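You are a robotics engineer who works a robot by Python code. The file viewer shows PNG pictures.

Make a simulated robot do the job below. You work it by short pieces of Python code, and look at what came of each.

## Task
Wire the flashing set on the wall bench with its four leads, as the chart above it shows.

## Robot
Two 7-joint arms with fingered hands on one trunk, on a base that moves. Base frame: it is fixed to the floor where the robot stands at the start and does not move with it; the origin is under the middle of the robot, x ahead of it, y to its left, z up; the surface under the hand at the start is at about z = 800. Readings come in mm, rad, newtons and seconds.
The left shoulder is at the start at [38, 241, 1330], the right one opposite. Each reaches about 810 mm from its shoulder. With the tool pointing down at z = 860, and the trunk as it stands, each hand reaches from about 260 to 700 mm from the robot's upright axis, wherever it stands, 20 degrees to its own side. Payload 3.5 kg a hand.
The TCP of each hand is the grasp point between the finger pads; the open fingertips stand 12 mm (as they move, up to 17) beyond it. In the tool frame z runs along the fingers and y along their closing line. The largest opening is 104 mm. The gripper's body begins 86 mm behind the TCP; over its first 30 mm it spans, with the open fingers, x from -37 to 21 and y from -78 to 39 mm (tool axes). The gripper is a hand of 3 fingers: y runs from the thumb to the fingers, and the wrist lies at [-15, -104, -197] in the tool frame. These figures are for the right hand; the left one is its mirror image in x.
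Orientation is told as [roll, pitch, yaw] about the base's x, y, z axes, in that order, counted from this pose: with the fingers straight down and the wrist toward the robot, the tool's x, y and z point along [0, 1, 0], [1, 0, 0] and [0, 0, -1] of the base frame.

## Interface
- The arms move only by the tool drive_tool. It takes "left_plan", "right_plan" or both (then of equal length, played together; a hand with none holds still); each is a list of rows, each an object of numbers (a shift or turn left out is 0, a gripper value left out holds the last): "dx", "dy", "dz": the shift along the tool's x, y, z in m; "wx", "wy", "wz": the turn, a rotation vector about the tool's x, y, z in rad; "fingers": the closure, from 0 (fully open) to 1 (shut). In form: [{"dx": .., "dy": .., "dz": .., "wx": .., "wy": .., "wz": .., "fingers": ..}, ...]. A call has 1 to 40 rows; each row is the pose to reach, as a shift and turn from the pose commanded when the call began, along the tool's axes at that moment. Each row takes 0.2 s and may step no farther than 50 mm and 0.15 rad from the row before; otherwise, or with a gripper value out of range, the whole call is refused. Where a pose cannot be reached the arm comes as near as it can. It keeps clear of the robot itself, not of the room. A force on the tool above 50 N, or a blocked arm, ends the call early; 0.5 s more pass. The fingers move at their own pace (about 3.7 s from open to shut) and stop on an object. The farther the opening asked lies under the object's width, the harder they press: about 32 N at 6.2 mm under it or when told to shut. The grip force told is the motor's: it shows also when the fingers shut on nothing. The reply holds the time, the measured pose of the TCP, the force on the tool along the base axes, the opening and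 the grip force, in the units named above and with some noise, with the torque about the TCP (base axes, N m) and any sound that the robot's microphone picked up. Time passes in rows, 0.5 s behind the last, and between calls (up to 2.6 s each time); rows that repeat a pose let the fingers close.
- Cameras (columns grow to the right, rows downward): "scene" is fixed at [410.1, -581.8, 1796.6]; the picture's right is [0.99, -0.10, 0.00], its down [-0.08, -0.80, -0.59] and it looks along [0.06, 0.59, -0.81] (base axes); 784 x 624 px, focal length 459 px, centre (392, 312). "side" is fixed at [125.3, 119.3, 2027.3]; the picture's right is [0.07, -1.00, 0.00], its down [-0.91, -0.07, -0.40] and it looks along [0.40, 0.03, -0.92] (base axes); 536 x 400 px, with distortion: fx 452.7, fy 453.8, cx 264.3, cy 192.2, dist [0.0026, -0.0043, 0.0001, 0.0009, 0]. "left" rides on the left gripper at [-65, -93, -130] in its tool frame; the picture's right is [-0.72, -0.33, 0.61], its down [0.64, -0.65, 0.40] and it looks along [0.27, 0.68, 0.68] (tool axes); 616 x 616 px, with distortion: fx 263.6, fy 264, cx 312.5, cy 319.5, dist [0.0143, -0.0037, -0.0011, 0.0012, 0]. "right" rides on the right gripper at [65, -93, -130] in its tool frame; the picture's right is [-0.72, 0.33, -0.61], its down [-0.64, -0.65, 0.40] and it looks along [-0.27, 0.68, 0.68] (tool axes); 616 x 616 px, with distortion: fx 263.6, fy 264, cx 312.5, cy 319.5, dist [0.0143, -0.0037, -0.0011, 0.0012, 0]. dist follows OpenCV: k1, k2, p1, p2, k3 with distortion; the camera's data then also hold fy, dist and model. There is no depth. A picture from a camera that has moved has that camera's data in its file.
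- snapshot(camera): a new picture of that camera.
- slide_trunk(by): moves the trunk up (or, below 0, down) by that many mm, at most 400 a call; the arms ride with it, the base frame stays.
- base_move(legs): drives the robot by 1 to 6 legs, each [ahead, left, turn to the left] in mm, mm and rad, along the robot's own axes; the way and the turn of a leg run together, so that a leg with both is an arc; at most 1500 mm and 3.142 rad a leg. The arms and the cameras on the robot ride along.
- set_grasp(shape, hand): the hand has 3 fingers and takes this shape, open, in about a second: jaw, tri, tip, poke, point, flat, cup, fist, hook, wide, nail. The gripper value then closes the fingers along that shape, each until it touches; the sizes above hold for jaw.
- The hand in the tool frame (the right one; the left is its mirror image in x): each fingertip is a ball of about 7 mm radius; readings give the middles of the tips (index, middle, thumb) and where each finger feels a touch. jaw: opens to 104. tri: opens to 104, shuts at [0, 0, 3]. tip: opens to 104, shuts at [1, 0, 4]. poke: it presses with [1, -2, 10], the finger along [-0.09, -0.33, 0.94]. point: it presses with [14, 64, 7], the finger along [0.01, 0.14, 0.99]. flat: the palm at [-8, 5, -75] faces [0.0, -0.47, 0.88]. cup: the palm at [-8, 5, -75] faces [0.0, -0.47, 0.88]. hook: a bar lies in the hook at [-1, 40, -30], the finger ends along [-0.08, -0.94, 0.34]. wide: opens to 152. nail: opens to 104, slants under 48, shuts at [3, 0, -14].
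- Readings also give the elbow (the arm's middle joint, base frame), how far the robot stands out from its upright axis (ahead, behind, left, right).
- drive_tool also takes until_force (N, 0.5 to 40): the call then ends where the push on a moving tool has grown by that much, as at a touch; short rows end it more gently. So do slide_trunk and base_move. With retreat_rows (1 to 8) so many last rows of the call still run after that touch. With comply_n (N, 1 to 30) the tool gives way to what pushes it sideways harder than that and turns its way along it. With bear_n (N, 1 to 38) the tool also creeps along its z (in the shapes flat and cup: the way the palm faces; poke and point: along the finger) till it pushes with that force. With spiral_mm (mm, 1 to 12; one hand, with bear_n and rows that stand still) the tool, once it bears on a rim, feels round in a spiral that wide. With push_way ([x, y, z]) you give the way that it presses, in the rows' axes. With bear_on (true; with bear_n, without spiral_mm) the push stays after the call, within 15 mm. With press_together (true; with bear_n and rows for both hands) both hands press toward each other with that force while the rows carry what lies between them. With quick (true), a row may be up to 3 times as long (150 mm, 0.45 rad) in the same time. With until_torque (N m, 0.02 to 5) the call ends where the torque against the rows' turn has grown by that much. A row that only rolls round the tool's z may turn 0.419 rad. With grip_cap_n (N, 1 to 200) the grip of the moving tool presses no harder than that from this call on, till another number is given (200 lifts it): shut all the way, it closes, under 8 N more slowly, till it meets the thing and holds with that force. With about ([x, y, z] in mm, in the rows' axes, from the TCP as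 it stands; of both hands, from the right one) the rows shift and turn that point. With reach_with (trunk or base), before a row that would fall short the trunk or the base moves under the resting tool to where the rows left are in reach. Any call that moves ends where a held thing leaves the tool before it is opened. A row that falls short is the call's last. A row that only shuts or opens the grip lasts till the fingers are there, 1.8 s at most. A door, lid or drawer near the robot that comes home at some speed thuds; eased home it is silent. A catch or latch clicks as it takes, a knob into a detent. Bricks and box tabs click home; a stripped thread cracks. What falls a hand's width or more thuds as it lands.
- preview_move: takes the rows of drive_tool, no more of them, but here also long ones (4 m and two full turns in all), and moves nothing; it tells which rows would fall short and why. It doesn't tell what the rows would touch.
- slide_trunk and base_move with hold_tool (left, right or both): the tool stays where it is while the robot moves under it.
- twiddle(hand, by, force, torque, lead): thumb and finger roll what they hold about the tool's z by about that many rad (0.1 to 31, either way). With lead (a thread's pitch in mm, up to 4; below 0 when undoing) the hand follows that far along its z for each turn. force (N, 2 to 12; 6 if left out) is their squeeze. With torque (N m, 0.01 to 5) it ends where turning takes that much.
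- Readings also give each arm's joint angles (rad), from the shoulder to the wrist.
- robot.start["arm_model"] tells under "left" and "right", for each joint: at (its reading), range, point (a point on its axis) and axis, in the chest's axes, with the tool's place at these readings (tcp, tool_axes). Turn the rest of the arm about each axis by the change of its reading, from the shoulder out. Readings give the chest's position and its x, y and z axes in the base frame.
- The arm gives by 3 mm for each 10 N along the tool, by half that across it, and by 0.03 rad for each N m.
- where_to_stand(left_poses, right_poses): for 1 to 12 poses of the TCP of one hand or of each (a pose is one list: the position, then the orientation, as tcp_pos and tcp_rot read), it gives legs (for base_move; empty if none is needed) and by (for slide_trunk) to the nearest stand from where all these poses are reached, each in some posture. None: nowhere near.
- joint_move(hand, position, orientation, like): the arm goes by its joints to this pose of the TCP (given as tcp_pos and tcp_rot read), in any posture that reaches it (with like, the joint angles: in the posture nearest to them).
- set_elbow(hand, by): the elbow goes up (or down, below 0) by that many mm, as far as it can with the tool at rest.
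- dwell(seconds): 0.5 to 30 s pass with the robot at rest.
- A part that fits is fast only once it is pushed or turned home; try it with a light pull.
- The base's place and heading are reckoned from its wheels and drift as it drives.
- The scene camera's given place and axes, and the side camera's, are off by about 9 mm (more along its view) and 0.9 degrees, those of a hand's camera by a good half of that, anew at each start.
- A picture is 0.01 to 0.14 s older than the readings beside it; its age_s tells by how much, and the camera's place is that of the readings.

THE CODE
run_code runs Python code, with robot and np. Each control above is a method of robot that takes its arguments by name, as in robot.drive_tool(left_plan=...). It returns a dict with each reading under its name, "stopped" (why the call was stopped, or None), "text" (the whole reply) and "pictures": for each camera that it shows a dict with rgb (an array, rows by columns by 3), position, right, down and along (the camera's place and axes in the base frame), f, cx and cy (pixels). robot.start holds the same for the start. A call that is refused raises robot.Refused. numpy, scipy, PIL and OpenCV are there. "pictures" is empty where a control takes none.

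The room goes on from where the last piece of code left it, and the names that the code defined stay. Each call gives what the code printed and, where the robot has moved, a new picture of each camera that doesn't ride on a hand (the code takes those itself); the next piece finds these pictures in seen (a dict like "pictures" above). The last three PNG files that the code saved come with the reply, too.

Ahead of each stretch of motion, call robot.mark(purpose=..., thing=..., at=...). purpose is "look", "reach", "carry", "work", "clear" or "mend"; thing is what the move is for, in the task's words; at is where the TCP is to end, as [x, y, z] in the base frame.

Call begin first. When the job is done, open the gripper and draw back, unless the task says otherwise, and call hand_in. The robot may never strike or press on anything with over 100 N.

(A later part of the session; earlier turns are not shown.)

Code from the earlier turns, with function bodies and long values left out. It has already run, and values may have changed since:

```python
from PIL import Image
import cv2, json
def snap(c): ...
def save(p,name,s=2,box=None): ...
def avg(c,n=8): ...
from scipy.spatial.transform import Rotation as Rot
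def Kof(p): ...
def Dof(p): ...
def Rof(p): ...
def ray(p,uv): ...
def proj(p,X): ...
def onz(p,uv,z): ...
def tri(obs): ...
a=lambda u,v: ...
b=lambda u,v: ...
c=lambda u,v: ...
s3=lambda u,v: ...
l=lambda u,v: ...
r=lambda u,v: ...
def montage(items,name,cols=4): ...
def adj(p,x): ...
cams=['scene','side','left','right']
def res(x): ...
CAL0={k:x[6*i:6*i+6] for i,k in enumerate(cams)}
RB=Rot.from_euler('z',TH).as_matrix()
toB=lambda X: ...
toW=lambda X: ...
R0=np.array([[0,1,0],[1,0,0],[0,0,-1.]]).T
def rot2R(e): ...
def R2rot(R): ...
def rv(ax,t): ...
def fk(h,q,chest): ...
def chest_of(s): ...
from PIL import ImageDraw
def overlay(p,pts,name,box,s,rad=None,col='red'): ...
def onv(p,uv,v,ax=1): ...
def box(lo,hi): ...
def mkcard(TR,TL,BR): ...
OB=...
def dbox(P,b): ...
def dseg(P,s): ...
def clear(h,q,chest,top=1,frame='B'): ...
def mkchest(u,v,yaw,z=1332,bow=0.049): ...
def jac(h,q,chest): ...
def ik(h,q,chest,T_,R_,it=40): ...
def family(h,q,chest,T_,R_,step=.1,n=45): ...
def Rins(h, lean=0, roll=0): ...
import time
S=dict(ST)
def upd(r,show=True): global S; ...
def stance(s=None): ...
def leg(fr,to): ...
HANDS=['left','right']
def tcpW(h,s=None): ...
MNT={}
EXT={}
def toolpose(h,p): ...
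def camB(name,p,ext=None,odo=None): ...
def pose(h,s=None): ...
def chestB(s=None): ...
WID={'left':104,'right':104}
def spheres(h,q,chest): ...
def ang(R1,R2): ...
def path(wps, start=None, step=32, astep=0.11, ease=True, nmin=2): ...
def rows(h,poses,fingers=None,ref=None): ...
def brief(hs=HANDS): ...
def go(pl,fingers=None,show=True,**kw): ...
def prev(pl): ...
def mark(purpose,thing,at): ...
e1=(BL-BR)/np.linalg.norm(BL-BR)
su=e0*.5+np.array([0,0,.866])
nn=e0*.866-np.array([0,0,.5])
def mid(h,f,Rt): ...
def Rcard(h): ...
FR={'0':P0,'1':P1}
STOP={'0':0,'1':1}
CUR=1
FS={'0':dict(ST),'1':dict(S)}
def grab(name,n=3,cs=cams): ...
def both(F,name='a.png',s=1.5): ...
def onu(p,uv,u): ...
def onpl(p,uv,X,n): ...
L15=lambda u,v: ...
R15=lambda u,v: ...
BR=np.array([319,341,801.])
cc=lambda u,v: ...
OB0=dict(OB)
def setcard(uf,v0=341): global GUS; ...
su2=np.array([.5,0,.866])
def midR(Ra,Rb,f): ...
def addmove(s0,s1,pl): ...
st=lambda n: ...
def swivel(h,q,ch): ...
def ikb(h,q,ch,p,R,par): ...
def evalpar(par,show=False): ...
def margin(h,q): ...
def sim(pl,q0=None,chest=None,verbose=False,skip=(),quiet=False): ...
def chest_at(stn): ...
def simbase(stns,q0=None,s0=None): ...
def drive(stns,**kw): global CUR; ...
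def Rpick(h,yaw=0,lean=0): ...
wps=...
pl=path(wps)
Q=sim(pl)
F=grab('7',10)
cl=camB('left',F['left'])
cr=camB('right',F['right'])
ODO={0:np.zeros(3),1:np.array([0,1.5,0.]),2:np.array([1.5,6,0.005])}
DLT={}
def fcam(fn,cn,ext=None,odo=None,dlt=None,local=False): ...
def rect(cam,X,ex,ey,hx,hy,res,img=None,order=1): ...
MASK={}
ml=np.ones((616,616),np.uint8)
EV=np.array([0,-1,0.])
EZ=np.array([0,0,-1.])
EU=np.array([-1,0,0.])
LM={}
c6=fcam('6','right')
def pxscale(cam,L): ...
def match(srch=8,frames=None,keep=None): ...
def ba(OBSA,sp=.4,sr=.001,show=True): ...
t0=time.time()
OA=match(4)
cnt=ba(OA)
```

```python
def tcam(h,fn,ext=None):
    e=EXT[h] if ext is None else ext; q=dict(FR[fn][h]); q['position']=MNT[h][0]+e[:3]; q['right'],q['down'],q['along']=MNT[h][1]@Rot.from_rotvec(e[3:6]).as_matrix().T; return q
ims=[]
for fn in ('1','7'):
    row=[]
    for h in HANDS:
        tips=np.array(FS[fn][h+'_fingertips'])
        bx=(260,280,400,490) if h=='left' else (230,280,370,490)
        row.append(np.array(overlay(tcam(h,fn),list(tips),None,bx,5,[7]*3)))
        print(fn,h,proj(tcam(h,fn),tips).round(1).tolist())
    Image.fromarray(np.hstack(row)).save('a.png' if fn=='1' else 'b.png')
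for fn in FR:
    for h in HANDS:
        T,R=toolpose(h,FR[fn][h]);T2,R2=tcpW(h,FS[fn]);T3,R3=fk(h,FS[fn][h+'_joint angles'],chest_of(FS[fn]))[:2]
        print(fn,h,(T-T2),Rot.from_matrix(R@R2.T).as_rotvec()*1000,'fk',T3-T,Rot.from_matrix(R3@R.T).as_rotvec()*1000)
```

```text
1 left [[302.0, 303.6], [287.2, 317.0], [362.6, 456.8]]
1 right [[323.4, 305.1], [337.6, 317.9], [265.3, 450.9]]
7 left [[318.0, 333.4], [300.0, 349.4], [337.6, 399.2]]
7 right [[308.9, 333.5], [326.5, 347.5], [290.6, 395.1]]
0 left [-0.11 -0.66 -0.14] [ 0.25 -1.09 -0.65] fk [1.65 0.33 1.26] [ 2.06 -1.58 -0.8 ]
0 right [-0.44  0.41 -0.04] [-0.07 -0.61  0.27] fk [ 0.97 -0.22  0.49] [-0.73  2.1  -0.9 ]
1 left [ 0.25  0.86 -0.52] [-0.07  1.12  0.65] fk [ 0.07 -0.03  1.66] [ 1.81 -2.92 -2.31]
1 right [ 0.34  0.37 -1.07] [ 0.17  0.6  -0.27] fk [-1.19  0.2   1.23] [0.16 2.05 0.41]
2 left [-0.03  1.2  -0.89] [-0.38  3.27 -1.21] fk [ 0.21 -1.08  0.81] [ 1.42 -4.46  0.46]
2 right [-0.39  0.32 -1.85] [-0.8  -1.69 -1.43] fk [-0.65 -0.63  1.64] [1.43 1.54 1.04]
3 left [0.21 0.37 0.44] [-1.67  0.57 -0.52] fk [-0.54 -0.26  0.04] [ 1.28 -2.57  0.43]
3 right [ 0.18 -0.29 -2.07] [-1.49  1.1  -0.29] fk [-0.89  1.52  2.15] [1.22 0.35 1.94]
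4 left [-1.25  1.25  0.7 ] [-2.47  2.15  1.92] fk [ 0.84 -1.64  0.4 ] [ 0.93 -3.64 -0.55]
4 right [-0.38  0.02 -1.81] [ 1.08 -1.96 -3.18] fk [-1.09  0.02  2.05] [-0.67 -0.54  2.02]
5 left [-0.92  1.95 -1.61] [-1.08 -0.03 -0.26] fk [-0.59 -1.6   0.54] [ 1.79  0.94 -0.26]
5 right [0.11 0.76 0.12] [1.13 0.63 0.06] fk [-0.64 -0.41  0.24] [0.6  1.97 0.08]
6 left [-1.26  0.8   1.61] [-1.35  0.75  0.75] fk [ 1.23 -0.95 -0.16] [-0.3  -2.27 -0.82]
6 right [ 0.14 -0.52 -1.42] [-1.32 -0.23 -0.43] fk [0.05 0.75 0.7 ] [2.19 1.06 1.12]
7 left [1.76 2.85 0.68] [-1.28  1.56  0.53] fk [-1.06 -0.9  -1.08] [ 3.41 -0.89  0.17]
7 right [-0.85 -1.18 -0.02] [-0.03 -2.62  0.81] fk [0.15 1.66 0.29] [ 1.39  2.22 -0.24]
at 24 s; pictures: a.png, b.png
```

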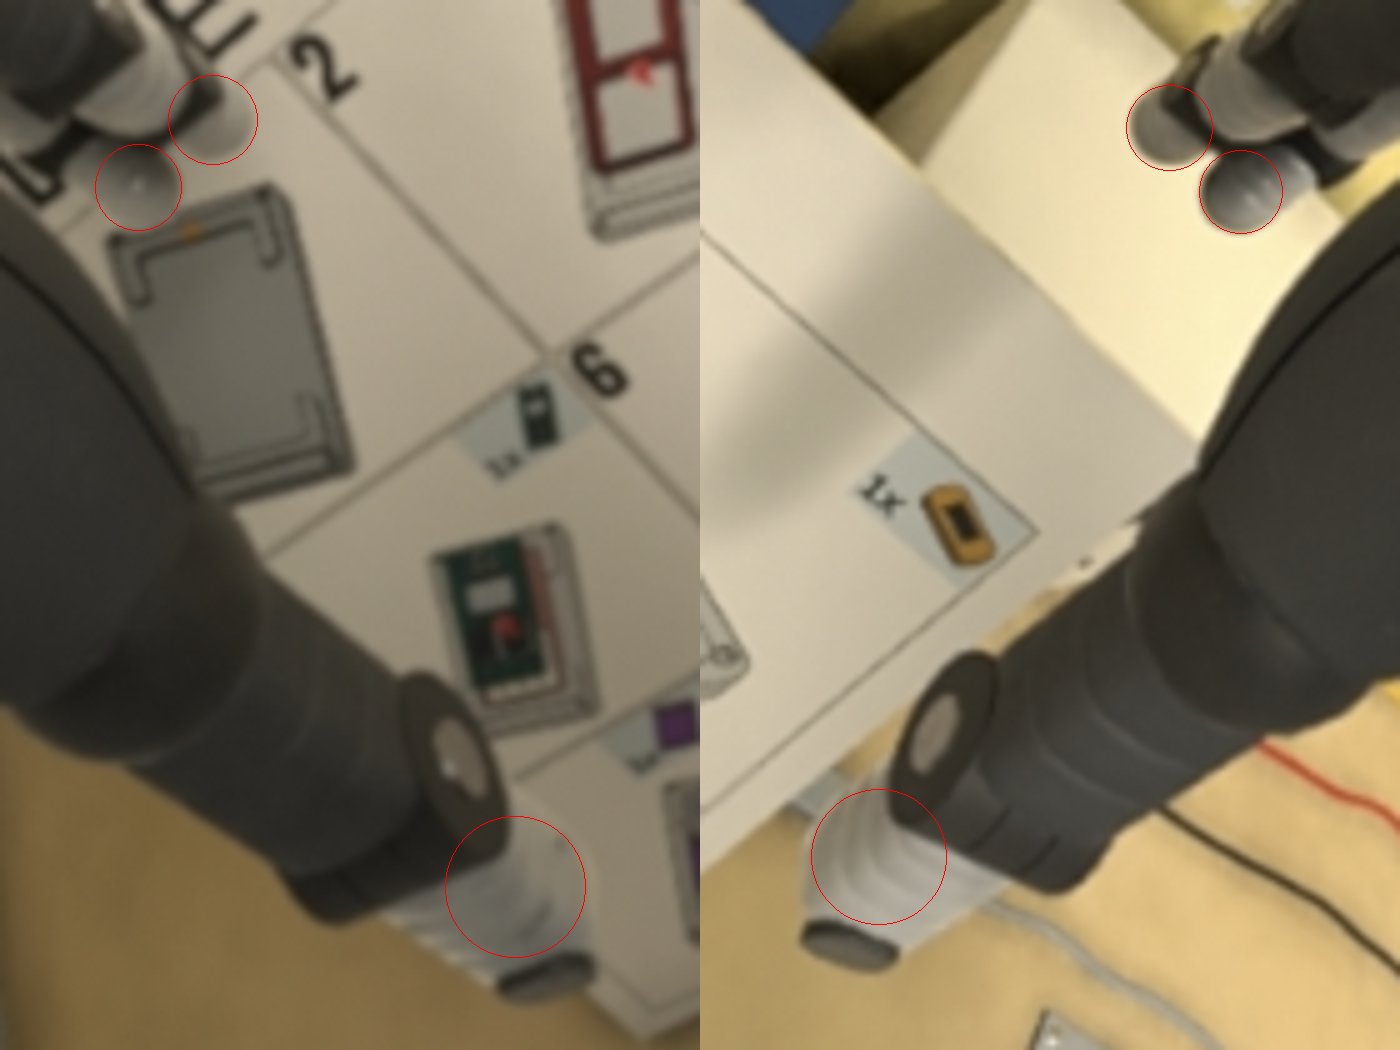

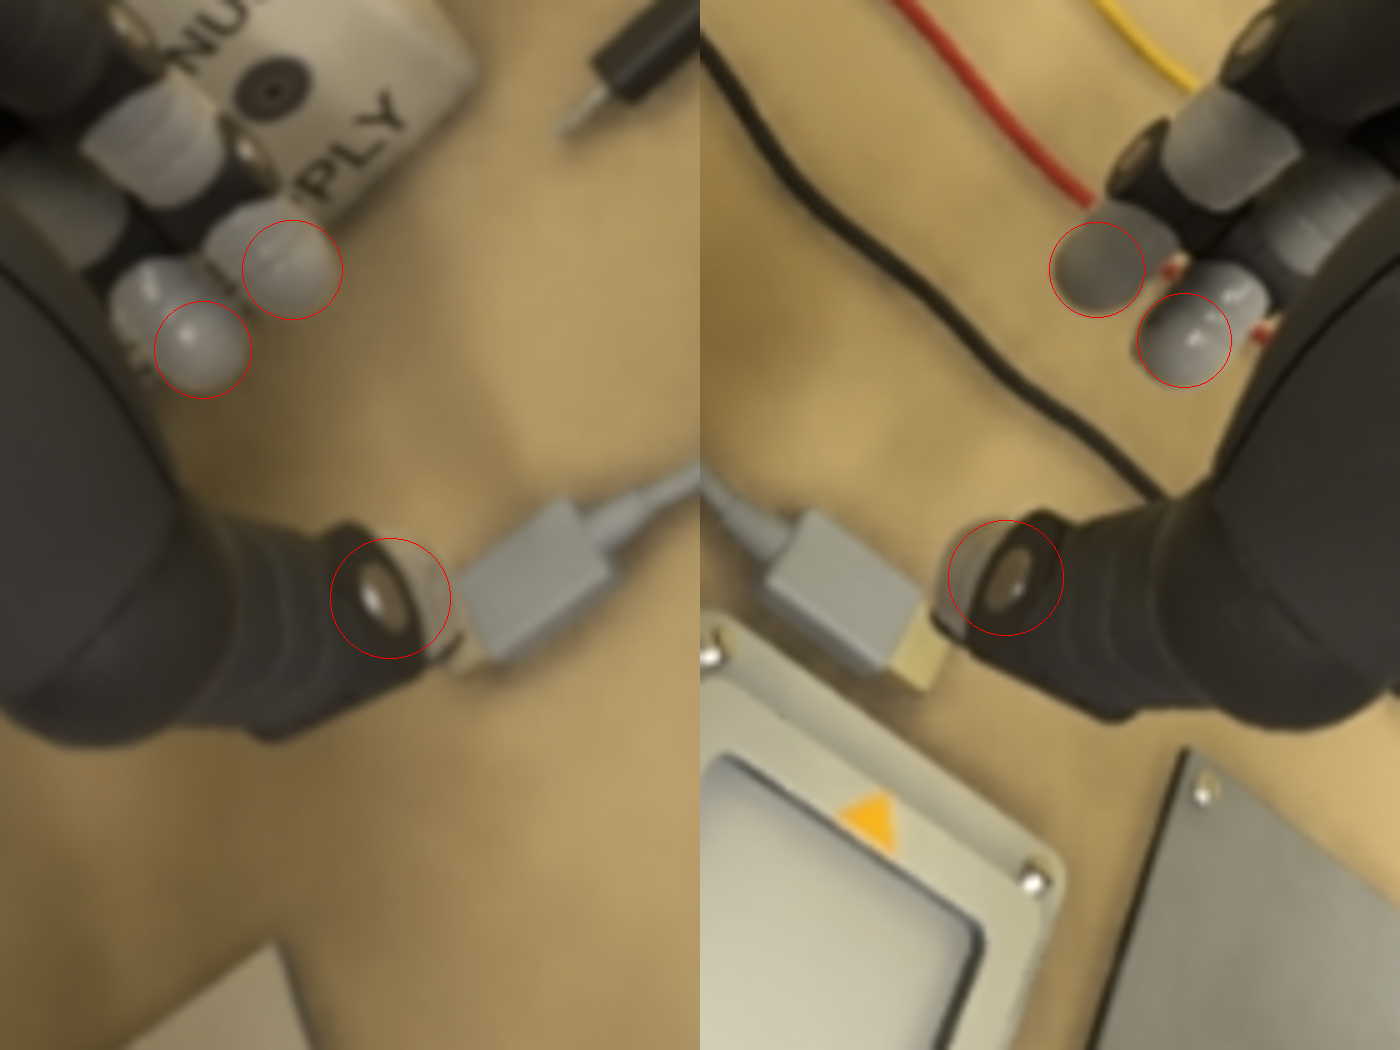

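```python
# average the three pose sources
BIAS={}
def fitbias():
    for h in HANDS:
        d1=[];d2=[]
        for fn in FR:
            if h not in FR[fn]: continue
            p=FR[fn][h];T2,R2=tcpW(h,FS[fn]);T3,R3=fk(h,FS[fn][h+'_joint angles'],chest_of(FS[fn]))[:2]
            d1.append(np.r_[(p['position']-T2)@R2,Rot.from_matrix(R2.T@Rof(p).T@MNT[h][1]).as_rotvec()]);d2.append(np.r_[(T3-T2)@R2,Rot.from_matrix(R2.T@R3).as_rotvec()])
        BIAS[h]=(np.mean(d1,0),np.mean(d2,0));k_=np.array([1,1,1,1e3,1e3,1e3]);print(h,BIAS[h][0]*k_,np.std(d1,0)*k_,BIAS[h][1]*k_,np.std(d2,0)*k_)
fitbias()
def fuse(h,s,p=None):
    T2,R2=tcpW(h,s);T3,R3=fk(h,s[h+'_joint angles'],chest_of(s))[:2];b1,b2=BIAS[h]
    Rs=[R2,R3@Rot.from_rotvec(-b2[3:]).as_matrix()]
    if p is not None: Rs.append(Rof(p).T@MNT[h][1]@Rot.from_rotvec(-b1[3:]).as_matrix())
    R=Rot.from_matrix(np.array(Rs)).mean().as_matrix()
    Ts=[T2,T3-R@b2[:3]]+([p['position']-R@b1[:3]] if p is not None else [])
    return np.mean(Ts,0),R
def toolpose(h,p): return p['tool']
for fn in FR:
    for h in HANDS: FR[fn][h]['tool']=fuse(h,FS[fn],FR[fn][h])
def grab(name,n=6,cs=cams):
    FR[name]={k:avg(k,n if k in HANDS else 2) for k in cs}; STOP[name]=CUR; FS[name]=dict(S)
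    for h in HANDS:
        if h in cs: FR[name][h]['tool']=fuse(h,S,FR[name][h])
    return FR[name]
def pose(h,s=None):
    T,R=fuse(h,s or S,snap(h) if s is None else None); return toB(T),RB.T@R
def pxJ(cam,L):
    u0,u1,u2=proj(cam,[L['X'],L['X']+L['ex'],L['X']+L['ey']]); return np.array([u1-u0,u2-u0]).T
def match(srch=8,frames=None,keep=None,thr=.75):
    OBSA=dict(keep or {}); had={o[0] for o in OBSA}
    FC={(fn,cn):fcam(fn,cn) for fn in FR for cn in FR[fn] if cn in HANDS}
    for k,L in LM.items():
        nrm=np.cross(L['ey'],L['ex']); vs=[];hx,hy=L['h']
        for (fn,cn),cam in FC.items():
            if frames and k in had and fn not in frames: continue
            if L['fr']=='after':
                if fn in ('0','1','2','3','4'): continue
            elif L['fr'] and fn not in L['fr']: continue
            d=cam['position']-L['X']
            if d@nrm/np.linalg.norm(d)<.25: continue
            uv=proj(cam,[L['X']+a_*hx*L['ex']+b_*hy*L['ey'] for a_ in(-1,0,1) for b_ in(-1,0,1)])
            if uv.min()<3 or uv.max()>612: continue
            if not MASK[cn][uv[:,1].astype(int),uv[:,0].astype(int)].all(): continue
            if not k.startswith(('ca','cb')):
                cb=OB0['card'] if fn in('0','1','2','3') else OB['card']
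                if min(dbox(np.linspace(L['X']+a_*hx*L['ex']+b_*hy*L['ey']+nrm*3,cam['position'],200),bx).min() for a_ in(-1,1) for b_ in(-1,1) for bx in ([cb,OB['psu']] if k.startswith('ch') else [cb]))<1: continue
            vs.append((pxscale(cam,L)[1],fn,cn))
        if len(vs)<(1 if 'ref' in L else 2): continue
        vs.sort(reverse=True)
        if 'ref' not in L: L['ref']=vs[0][1:]; L['uv']=proj(FC[L['ref']],L['X'])
        rc=FC[L['ref']]; X=onpl(rc,L['uv'],L['X'],nrm); rs=.5 if hx<25 else 1.
        tp0=rect(rc,X,L['ex'],L['ey'],hx+6,hy+6,rs,order=3).astype(np.float32);m_=int(6/rs)
        if tp0[m_:-m_,m_:-m_].std((0,1)).max()<2.5: continue
        OBSA[(k,)+L['ref']]=L['uv']; Jr=pxJ(rc,L); Cr=np.linalg.inv(Jr.T@Jr)*(1.0 if L['ref'][1]=='left' else .7)**2
        for sc_,fn,cn in vs:
            if (fn,cn)==L['ref'] or sc_<.15: continue
            cam=FC[(fn,cn)];J=pxJ(cam,L);w,V=np.linalg.eigh((np.linalg.inv(J.T@J)*(1.0 if cn=='left' else .7)**2-Cr)/rs**2)
            def kern(w):
                g=np.stack(np.meshgrid(np.arange(-m_,m_+1),np.arange(-m_,m_+1)),-1)@V;K=np.exp(-.5*(g**2/np.maximum(w,.1)).sum(-1));return (K/K.sum()).astype(np.float32)
            tp=cv2.filter2D(tp0,-1,kern(w))[m_:-m_,m_:-m_]
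            im=cv2.filter2D(rect(cam,X,L['ex'],L['ey'],hx+srch,hy+srch,rs,order=3).astype(np.float32),-1,kern(-w))
            cc_=cv2.matchTemplate(im,tp,cv2.TM_CCOEFF_NORMED); iy,ix=np.unravel_index(cc_.argmax(),cc_.shape)
            if cc_.max()<thr or not(0<iy<cc_.shape[0]-1 and 0<ix<cc_.shape[1]-1): continue
            p_=cc_[iy-1:iy+2,ix-1:ix+2].astype(float); g=np.array([p_[1,2]-p_[1,0],p_[2,1]-p_[0,1]])/2
            Hh=np.array([[p_[1,2]+p_[1,0]-2*p_[1,1],(p_[2,2]+p_[0,0]-p_[0,2]-p_[2,0])/4],[0,p_[2,1]+p_[0,1]-2*p_[1,1]]]);Hh[1,0]=Hh[0,1]
            ev=np.linalg.eigvalsh(-Hh)
            if ev[0]<.04*ev[1]: continue
            o=(np.array([ix,iy])-np.linalg.solve(Hh,g))*rs-srch
            OBSA[(k,fn,cn)]=proj(cam,X+o[0]*L['ex']+o[1]*L['ey'])
    return OBSA
FACE=[k for k in LM if abs(LM[k]['X'][0]-567)<12 and LM[k]['ey'] is EZ]
for k in FACE: LM[k].pop('ref',None)
OA=match(7);ba(OA,.6,.0012,show=False);OA=match(4);cnt=ba(OA,.6,.0012)
for k in LM:
    if cnt[k]>=2 and not k.startswith(('ca','cb')): print(k,cnt[k],LM[k]['X'],end='; ')
```

```text
left [ -64.23  -93.5  -129.89    0.93   -1.13   -0.17] [1.17 0.97 0.81 1.21 1.04 0.73] [ 0.22 -0.09 -0.3  -0.95  0.67  0.74] [0.85 0.81 0.85 1.26 1.49 0.71]
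right [  64.85  -93.16 -128.75   -0.95    0.26    0.14] [0.84 0.65 0.6  1.33 1.19 0.58] [ 0.06 -0.56  0.14  0.96  0.35 -0.14] [0.44 0.6  0.48 1.56 0.93 0.57]
n 157 median 0.043 >1px 1
left [ 5.29 -0.96  0.74] [ 0.16 -0.13 -0.33] +- [0.85 1.09 1.01] [0.11 0.08 0.1 ]
right [-1.31 -6.17 -1.46] [-0.19 -0.55 -0.13] +- [0.9  1.11 1.06] [0.1  0.07 0.1 ]
{0: [0.0, 0.0, 0.0], 1: [-0.1, -1.6, 6.1], 2: [-0.2, 4.7, 9.3]}
n 156 median 0.042 >1px 0
left [ 5.19 -1.01  0.94] [ 0.15 -0.13 -0.33] +- [0.85 1.09 1.02] [0.11 0.08 0.1 ]
right [-1.24 -6.21 -1.31] [-0.2  -0.55 -0.12] +- [0.9  1.11 1.06] [0.1  0.07 0.1 ]
{0: [0.0, 0.0, 0.0], 1: [-0.1, -1.9, 6.2], 2: [-0.1, 4.7, 9.2]}
('5', 'right') 15 0.04 [ 0.08  0.22 -0.5 ] [0.42 0.76 0.09]
('6', 'left') 21 0.05 [-0.02  0.27  0.29] [-0.16 -0.66  0.53]
('1', 'left') 17 0.04 [-0.18  0.05 -0.08] [-0.71  0.52 -0.46]
('1', 'right') 22 0.04 [-0.38 -0.17  0.06] [-0.23 -0.03  0.53]
('0', 'left') 11 0.05 [-0.04  0.08 -0.4 ] [0.22 0.4  0.06]
('5', 'left') 6 0.03 [ 0.2   0.07 -0.05] [0.59 0.02 0.27]
('4', 'right') 10 0.04 [ 0.13 -0.06  0.28] [ 0.12 -0.41 -0.18]
('3', 'right') 10 0.03 [ 0.06 -0.02  0.5 ] [-0.28 -0.21 -0.05]
('2', 'right') 13 0.04 [ 0.05  0.01 -0.18] [-0.28 -0.02  0.13]
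('6', 'right') 10 0.05 [-0.03 -0.26 -0.08] [-0.21  0.03 -0.38]
('0', 'right') 8 0.06 [ 0.05 -0.06 -0.  ] [ 0.01 -0.19 -0.12]
('2', 'left') 4 0.02 [ 0.03 -0.1   0.13] [-0.06  0.06 -0.1 ]
('7', 'left') 1 0.01 [ 0.05 -0.01  0.03] [ 0.06 -0.02 -0.08]
('4', 'left') 4 0.03 [-0.02  0.13  0.  ] [ 0.07 -0.    0.14]
('3', 'left') 4 0.03 [ 0.02 -0.12 -0.01] [-0.07  0.   -0.1 ]
ch410_975 4 [704.53 410.39 974.32]; ch410_1030 4 [ 704.62  410.23 1029.32]; ch410_1085 2 [ 704.78  411.56 1084.83]; ch410_1140 3 [ 704.54  411.81 1140.09]; ch410_1195 2 [ 704.46  409.48 1194.41]; ch470_975 5 [704.1  470.54 974.52]; ch470_1030 4 [ 704.37  470.41 1029.41]; ch470_1085 3 [ 704.48  469.86 1084.04]; ch530_1030 4 [ 704.24  530.31 1028.8 ]; ch530_1085 3 [ 704.23  530.2  1084.07]; ch530_1140 2 [ 704.53  530.13 1139.25]; ch590_1030 4 [ 704.14  590.82 1028.69]; ch590_1085 2 [ 704.27  590.73 1083.96]; ch650_975 4 [704.24 647.62 975.48]; ch650_1030 4 [ 704.25  647.85 1030.83]; ch710_975 2 [704.38 707.77 974.9 ]; labpPLUS 5 [562.69 347.64 861.46]; pPLUS 5 [562.6  347.67 840.84]; labEARTH 6 [562.69 299.72 861.57]; EARTH 6 [562.74 299.6  840.72]; labpMINUS 7 [562.67 251.91 861.63]; pMINUS 7 [562.61 251.97 840.95]; JTAG 2 [561.39 682.55 839.69]; labUSB 2 [564.15 829.67 855.4 ]; USB 2 [564.71 828.35 839.93]; labNET 2 [563.95 880.4  854.96]; NET 2 [564.41 877.31 840.16]; nm275 5 [562.63 274.66 817.23]; nm325 6 [562.63 324.13 817.28]; VA 6 [562.68 249.79 905.92]; disp 4 [562.96 353.41 905.65]; pcbw 6 [398.    29.8  815.74]; pcbk 2 [357.78  36.48 817.62]; bpcb 2 [621.38 475.3  878.29];
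at 24 s; pictures: none, as the robot has not moved
```

```python
Z8=lambda c0,u,v,h=45,s=8:np.array([int(c0[0])-h+u/s-.5,int(c0[1])-h+v/s-.5])
cl=fcam('7','left',local=True);cr=fcam('7','right',local=True)
for zt_ in (807,811):
    A=np.array([onz(cl,Z8((372,396),*uv),zt_) for uv in [(370,225),(445,348),(255,490),(195,360)]])
    B=np.array([onz(cr,Z8((257,398),uv[0]-720,uv[1]),zt_) for uv in [(1040,228),(968,345),(1160,480),(1225,362)]])
    print(A,A.mean(0));print(B,B.mean(0))
print('jig edge',[onz(cr,Z8((257,398),uv[0]-720,uv[1]),808) for uv in [(920,410),(1300,680)]])
print(tri([(cl,Z8((372,396),316,356)),(fcam('6','right',local=True),R15(998,288))]))
print(tri([(cl,L15(795,470)),(fcam('6','right',local=True),R15(1095,357)),(fcam('6','left',local=True),L15(646,412))]))
print(tri([(cr,R15(1213,571)),(fcam('6','right',local=True),R15(1289,457)),(fcam('6','left',local=True),L15(860,301))]))
mark('reach','grey lead',[475,257,806])
upd(robot.set_grasp(shape='nail',hand='left'),False);upd(robot.set_grasp(shape='nail',hand='right'),False);brief()
F=grab('8');both(F)
```

```text
[[479.71 249.38 807.  ]
 [465.06 249.21 807.  ]
 [465.22 274.11 807.  ]
 [480.08 273.66 807.  ]] [472.52 261.59 807.  ]
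[[ 474.82 -127.37  807.  ]
 [ 460.68 -127.19  807.  ]
 [ 460.99 -151.64  807.  ]
 [ 475.26 -152.26  807.  ]] [ 467.94 -139.61  807.  ]
[[477.65 247.95 811.  ]
 [463.3  247.77 811.  ]
 [463.46 272.15 811.  ]
 [478.   271.71 811.  ]] [470.6  259.89 811.  ]
[[ 472.83 -126.22  811.  ]
 [ 458.98 -126.04  811.  ]
 [ 459.28 -149.99  811.  ]
 [ 473.26 -150.61  811.  ]] [ 466.09 -138.22  811.  ]
jig edge [array([ 452.55, -126.13,  808.  ]), array([ 452.44, -174.55,  808.  ])]
(array([470.93, 260.  , 810.3 ]), [array([-0.1, -0.2]), array([-0.1,  0.1])])
(array([451.71, 141.77, 802.53]), [array([ 1.9, -0.3]), array([-0.2,  0.3]), array([-0.8, -0.3])])
(array([448.37, -89.61, 802.73]), [array([-2.1,  1.6]), array([ 0.7, -0.7]), array([-0.1,  0. ])])
t 26.2 stopped None stance [-69.9   29.54  -0.01] chest z 1330.9
  | stops so far: 1
left pos [476.24 251.44 872.59] rpy [0.077, -0.0, 0.001] F [-0.47  0.43 -0.5 ] M [ 0.   -0.02  0.01] w 95.1 grip 0.0
   q [ 0.49  0.34 -0.53  1.4   0.14 -1.08  0.49] elbow [ 109.  357. 1082.] tips [[-0.3, 54.1, 3.4], [9.8, -3.9, -46.5], [0.4, -59.1, 2.4]]
right pos [ 475.92 -135.91  872.23] rpy [-0.002, 0.004, -0.002] F [0.2  0.03 0.3 ] M [-0.    0.01  0.  ] w 93.1 grip 0.0
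   q [ 0.52  0.25 -0.58  1.36  0.12 -1.08  0.55] elbow [ 116. -270. 1077.] tips [[1.7, 56.5, 3.4], [-9.1, -2.7, -43.1], [-0.3, -58.5, 1.5]]
at 28 s; pictures: scene, side, a.png
```

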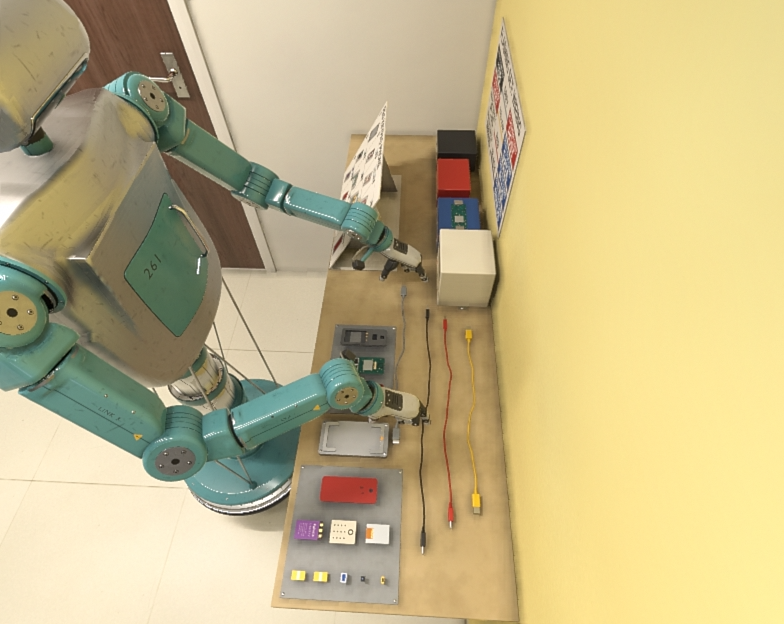

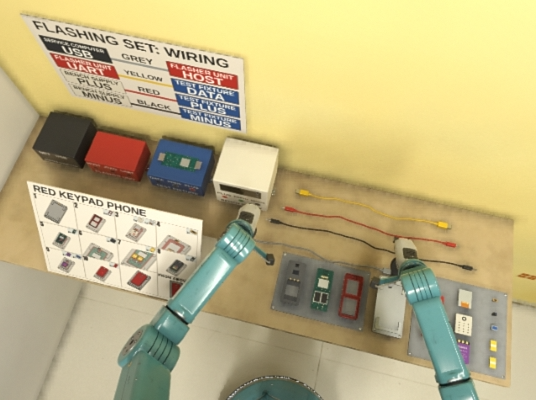

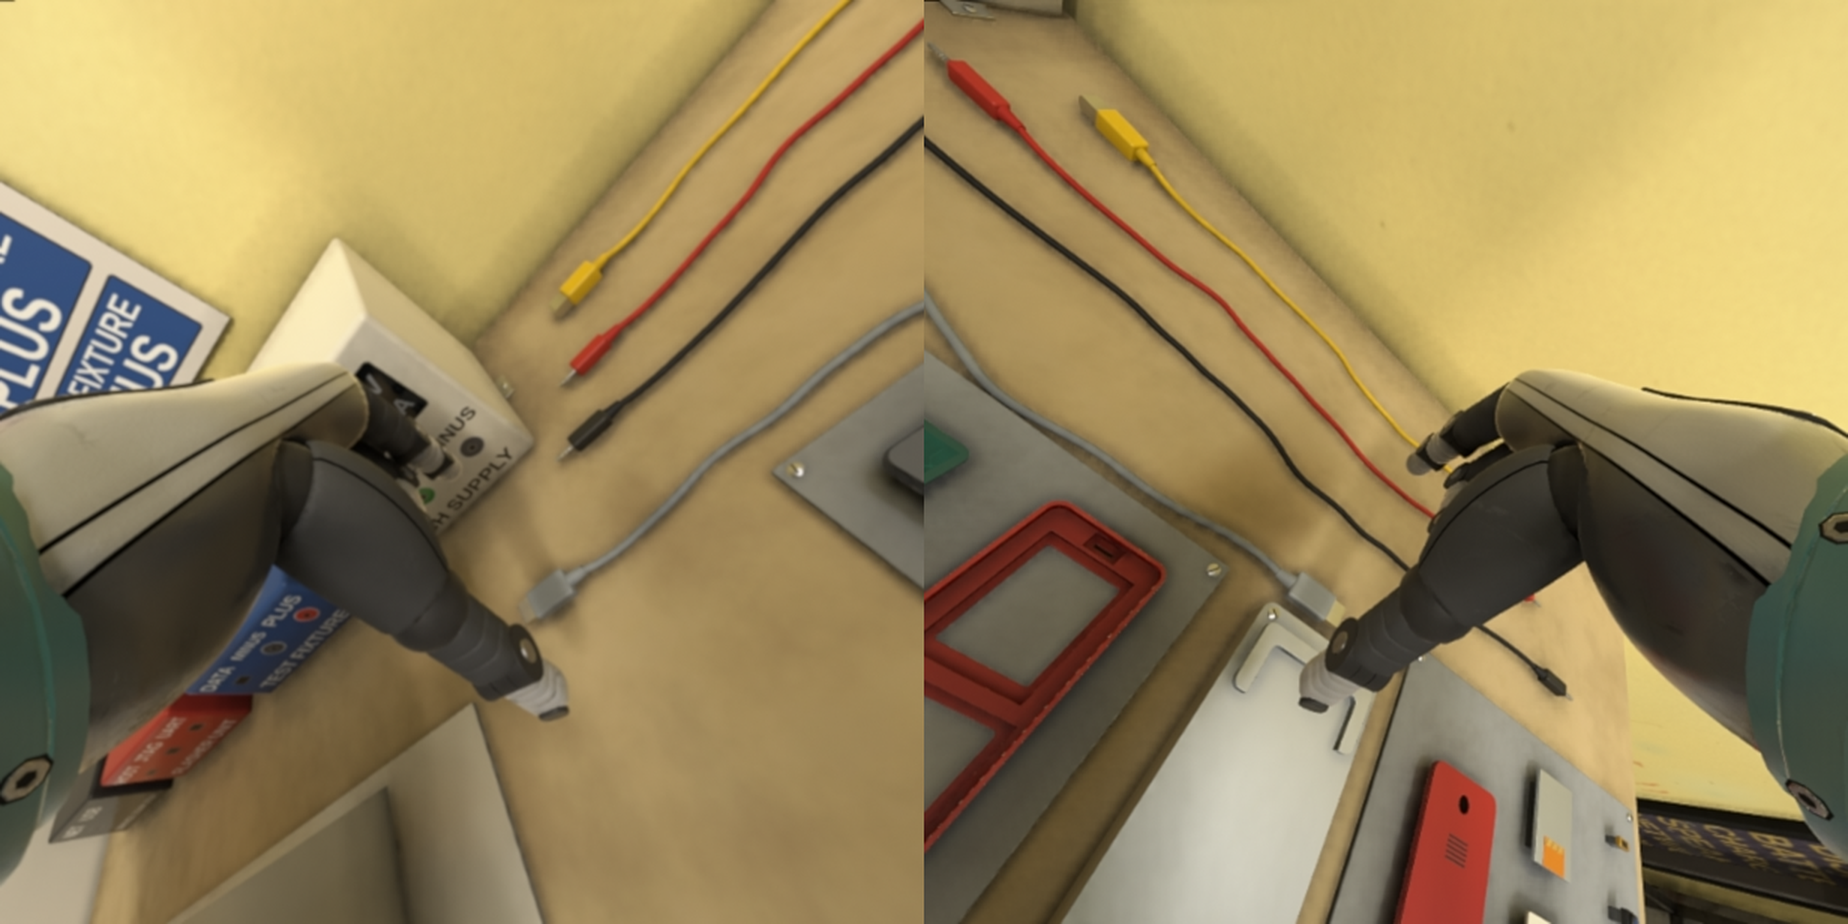

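```python
pl=path({'left':[([471.5,261,822],R0)],'right':[([480,-110,872],R0)]},step=6);WID.update(left=30,right=30);sim(pl)
mark('reach','grey lead',[471.5,261,797])
go(pl,.75);F=grab('9');both(F)
montage([(F['left'],(325,355),60,6),(F['right'],(300,355),60,6)],'b.png')
save(F['scene'],'c.png',8,(360,230,440,310))
```

```text
left 11 rows, unreached 0 margin (0.74, 2, 0) dq 0.02 end q [ 0.46  0.34 -0.52  1.23  0.21 -0.87  0.46] elbow [ 105.  357. 1074.] [(15.0, 'table', 'ttip', 10), (20.4, 'card', 'wrist', 10), (43.4, 'psu', 'fing', 0), (104.2, 'gus', 'fore', 10)]
right 11 rows, unreached 0 margin (0.59, 2, 8) dq 0.01 end q [ 0.54  0.19 -0.6   1.31  0.08 -1.08  0.58] elbow [ 126. -251. 1077.] [(65.0, 'table', 'ttip', 8), (178.0, 'wall', 'fing', 10), (317.4, 'psu', 'cam', 10), (364.0, 'card', 'cam', 10)]
arm-arm 201
t 32.7 stopped None stance [-69.9   29.54  -0.01] chest z 1330.9
  | left joints allow a turn about the tool's z of: [1.222, -1.396]
  | right joints allow a turn about the tool's z of: [1.222, -1.396]
  | stops so far: 1
left pos [469.83 259.87 821.78] rpy [0.006, -0.001, -0.001] F [-0.28 -0.15 -0.1 ] M [ 0.02  0.02 -0.02] w 26.1 grip 0.2
   q [ 0.45  0.33 -0.52  1.24  0.19 -0.87  0.46] elbow [ 103.  355. 1073.] tips [[-1.9, 20.2, -14.5], [9.8, -3.9, -46.5], [-2.1, -21.1, -15.0]]
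right pos [ 480.18 -109.7   871.72] rpy [0.0, -0.005, -0.002] F [ 0.28 -0.46  0.5 ] M [-0.02 -0.02  0.02] w 26.5 grip 0.0
   q [ 0.54  0.18 -0.6   1.31  0.07 -1.07  0.58] elbow [ 124. -252. 1079.] tips [[1.9, 20.1, -14.2], [-9.3, -3.8, -47.4], [2.3, -21.0, -15.2]]
at 33 s; pictures: scene, side, a.png, b.png, c.png
```

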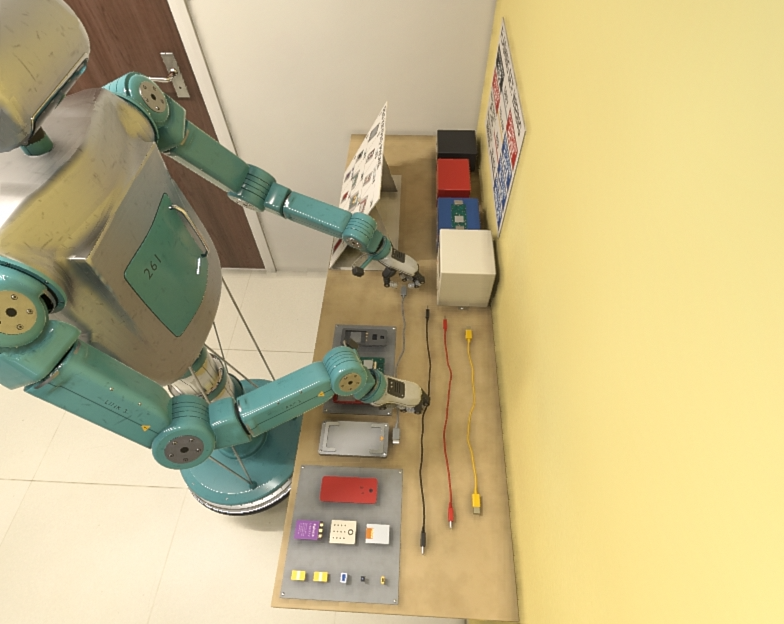

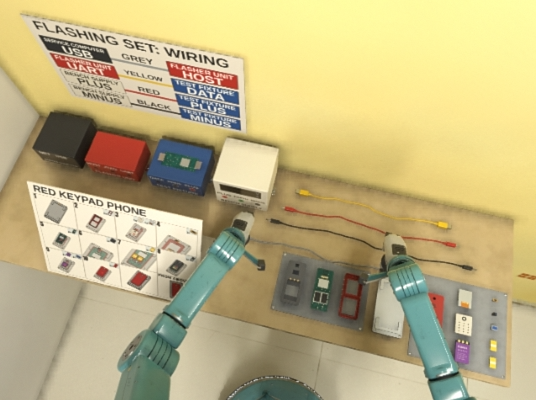

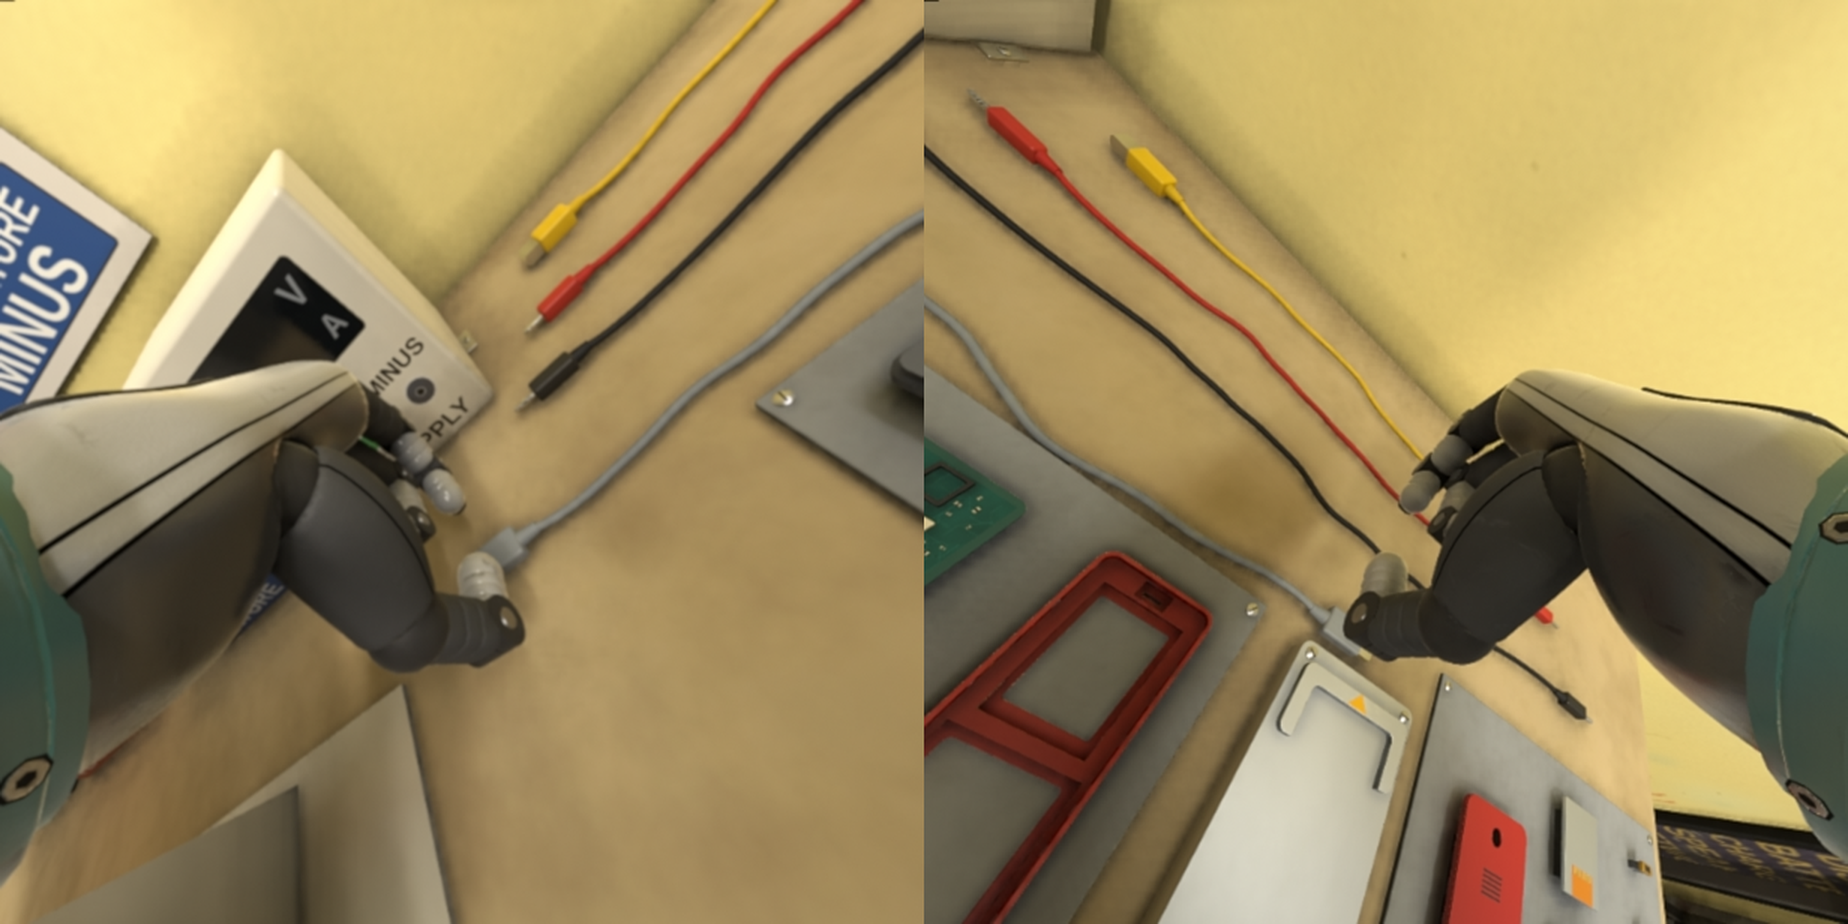

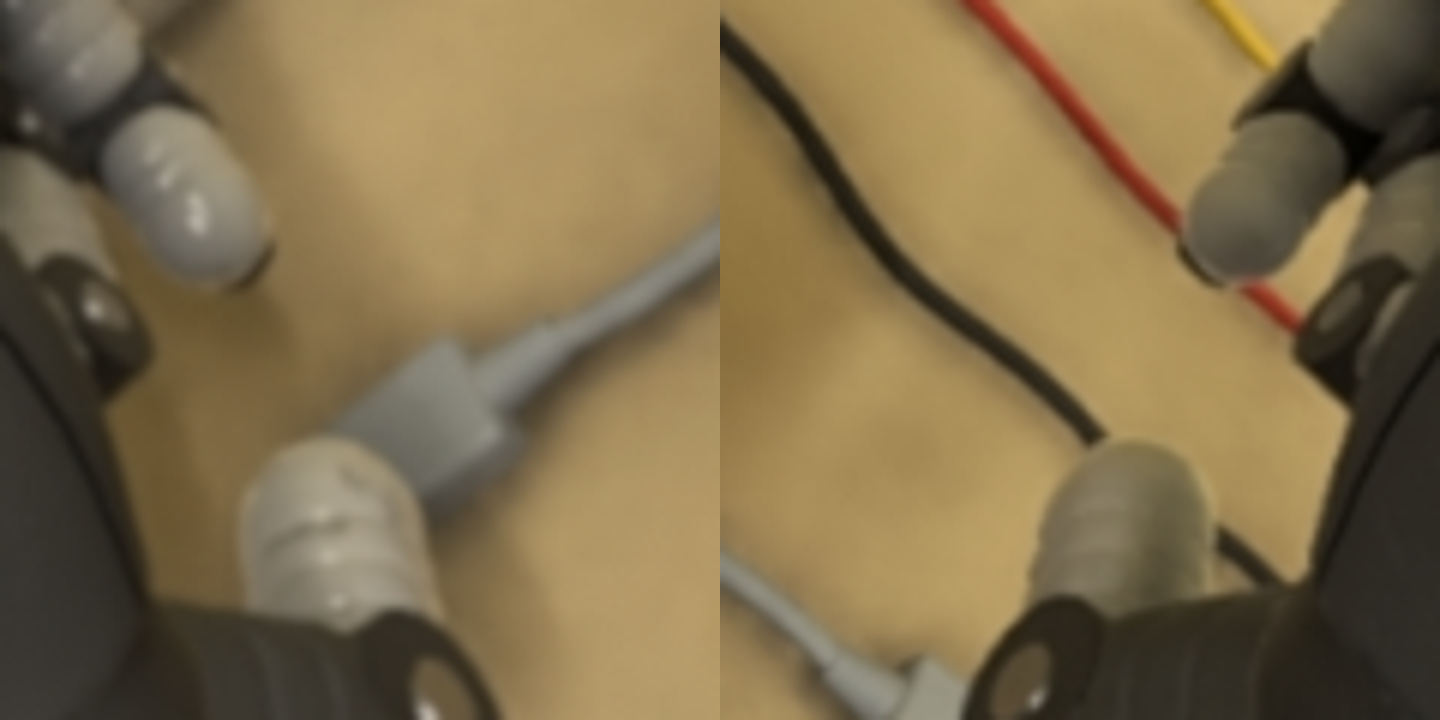

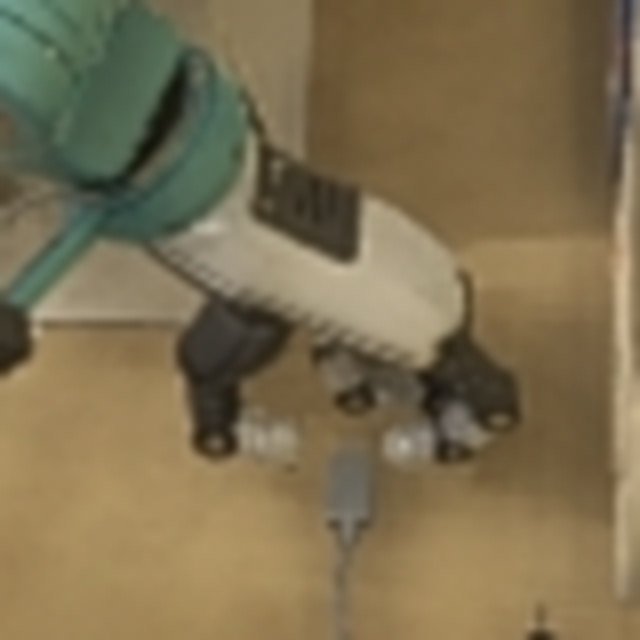

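```python
tl=tcam('left','9');tr=tcam('right','9')
for x_ in (3,5): print('mid joint',onpl(tl,Z8((325,355),95,308,60,6),np.array([x_,0,0.]),np.array([1.,0,0])),onpl(tr,Z8((300,355),1330-720,312,60,6),np.array([-x_,0,0.]),np.array([1.,0,0])))
print('index DIP',onpl(tr,Z8((300,355),1262-720,85,60,6),np.array([9,0,0.]),np.array([1.,0,0])))
print('thumb IP',onpl(tr,R15(1358,614),np.array([11,0,0.]),np.array([1.,0,0])),onpl(tl,L15(510,616),np.array([-11,0,0.]),np.array([1.,0,0])))
def boxlines(c_,R,x0,x1,W,H):
    V=np.array([[x_,y_*W/2,z_*H/2] for x_ in (x0,x1) for y_ in (-1,1) for z_ in (-1,1)])@R.T+c_
    return [(V[i],V[j]) for i in range(8) for j in range(i+1,8) if bin(i^j).count('1')==1]
def pluglines(c_,R,D):  # c_: middle of the body's front face; R[:,0]: way it points
    return boxlines(c_,R,-D[0],0,D[1],D[2])+boxlines(c_,R,0,D[3],D[4],D[5])
def view(cam,ctr,h=30,s=10,lines=(),pts=(),sharp=0,gain=1):
    u,v=(proj(cam,ctr) if len(ctr)==3 else ctr); u=int(round(u));v=int(round(v))
    img=cam['rgb'].astype(float)
    if sharp: img=img+sharp*(img-cv2.GaussianBlur(img,(0,0),1.1))
    im=Image.fromarray(np.clip(img*gain,0,255).astype(np.uint8)).crop((u-h,v-h,u+h,v+h)).resize((2*h*s,2*h*s),Image.BICUBIC);d=ImageDraw.Draw(im)
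    f=lambda X:tuple((proj(cam,X)+.5-[u-h,v-h])*s)
    for p,q in lines: d.line([f(p),f(q)],fill=(0,255,255))
    for p in pts: x_,y_=f(p);d.ellipse([x_-3,y_-3,x_+3,y_+3],outline=(0,255,0))
    print('view origin',u-h,v-h)
    return np.array(im)
def tile(ims,name,cols=3):
    ims=list(ims)
    while len(ims)%cols and len(ims)>cols: ims.append(np.zeros_like(ims[0]))
    Image.fromarray(np.vstack([np.hstack(ims[i:i+cols]) for i in range(0,len(ims),cols)])).save(name)
DG=(24,14.5,7.5,8,12,3.5)
RA=rv([0,0,1],np.pi/2);RBp=rv([0,0,1],-np.pi/2)
lA=pluglines(np.array([471.1,272.3,806.3]),RA,DG);lB=pluglines(np.array([466.6,-150.7,806.3]),RBp,DG)
lc=lambda fn,h:fcam(fn,h,local=True)
vs=[('8','left',[471,264,806],lA),('9','left',[471,260,806],lA),('7','right',[467,-142,806],lB)]
tile([view(lc(f,h),c_,25,10,(),sharp=1.2) for f,h,c_,l_ in vs]+[view(lc(f,h),c_,25,10,l_,sharp=1.2) for f,h,c_,l_ in vs],'a.png')
```

```text
mid joint [  3.     3.52 -32.19] [ -3.     5.68 -26.84]
mid joint [  5.     6.62 -29.14] [ -5.     8.81 -23.74]
index DIP [  9.    37.82 -15.41]
thumb IP [ 11.   -45.46 -23.71] [-11.   -44.39 -24.52]
view origin 340 374
view origin 308 344
view origin 235 375
view origin 340 374
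view origin 308 344
view origin 235 375
at 33 s; pictures: a.png
```

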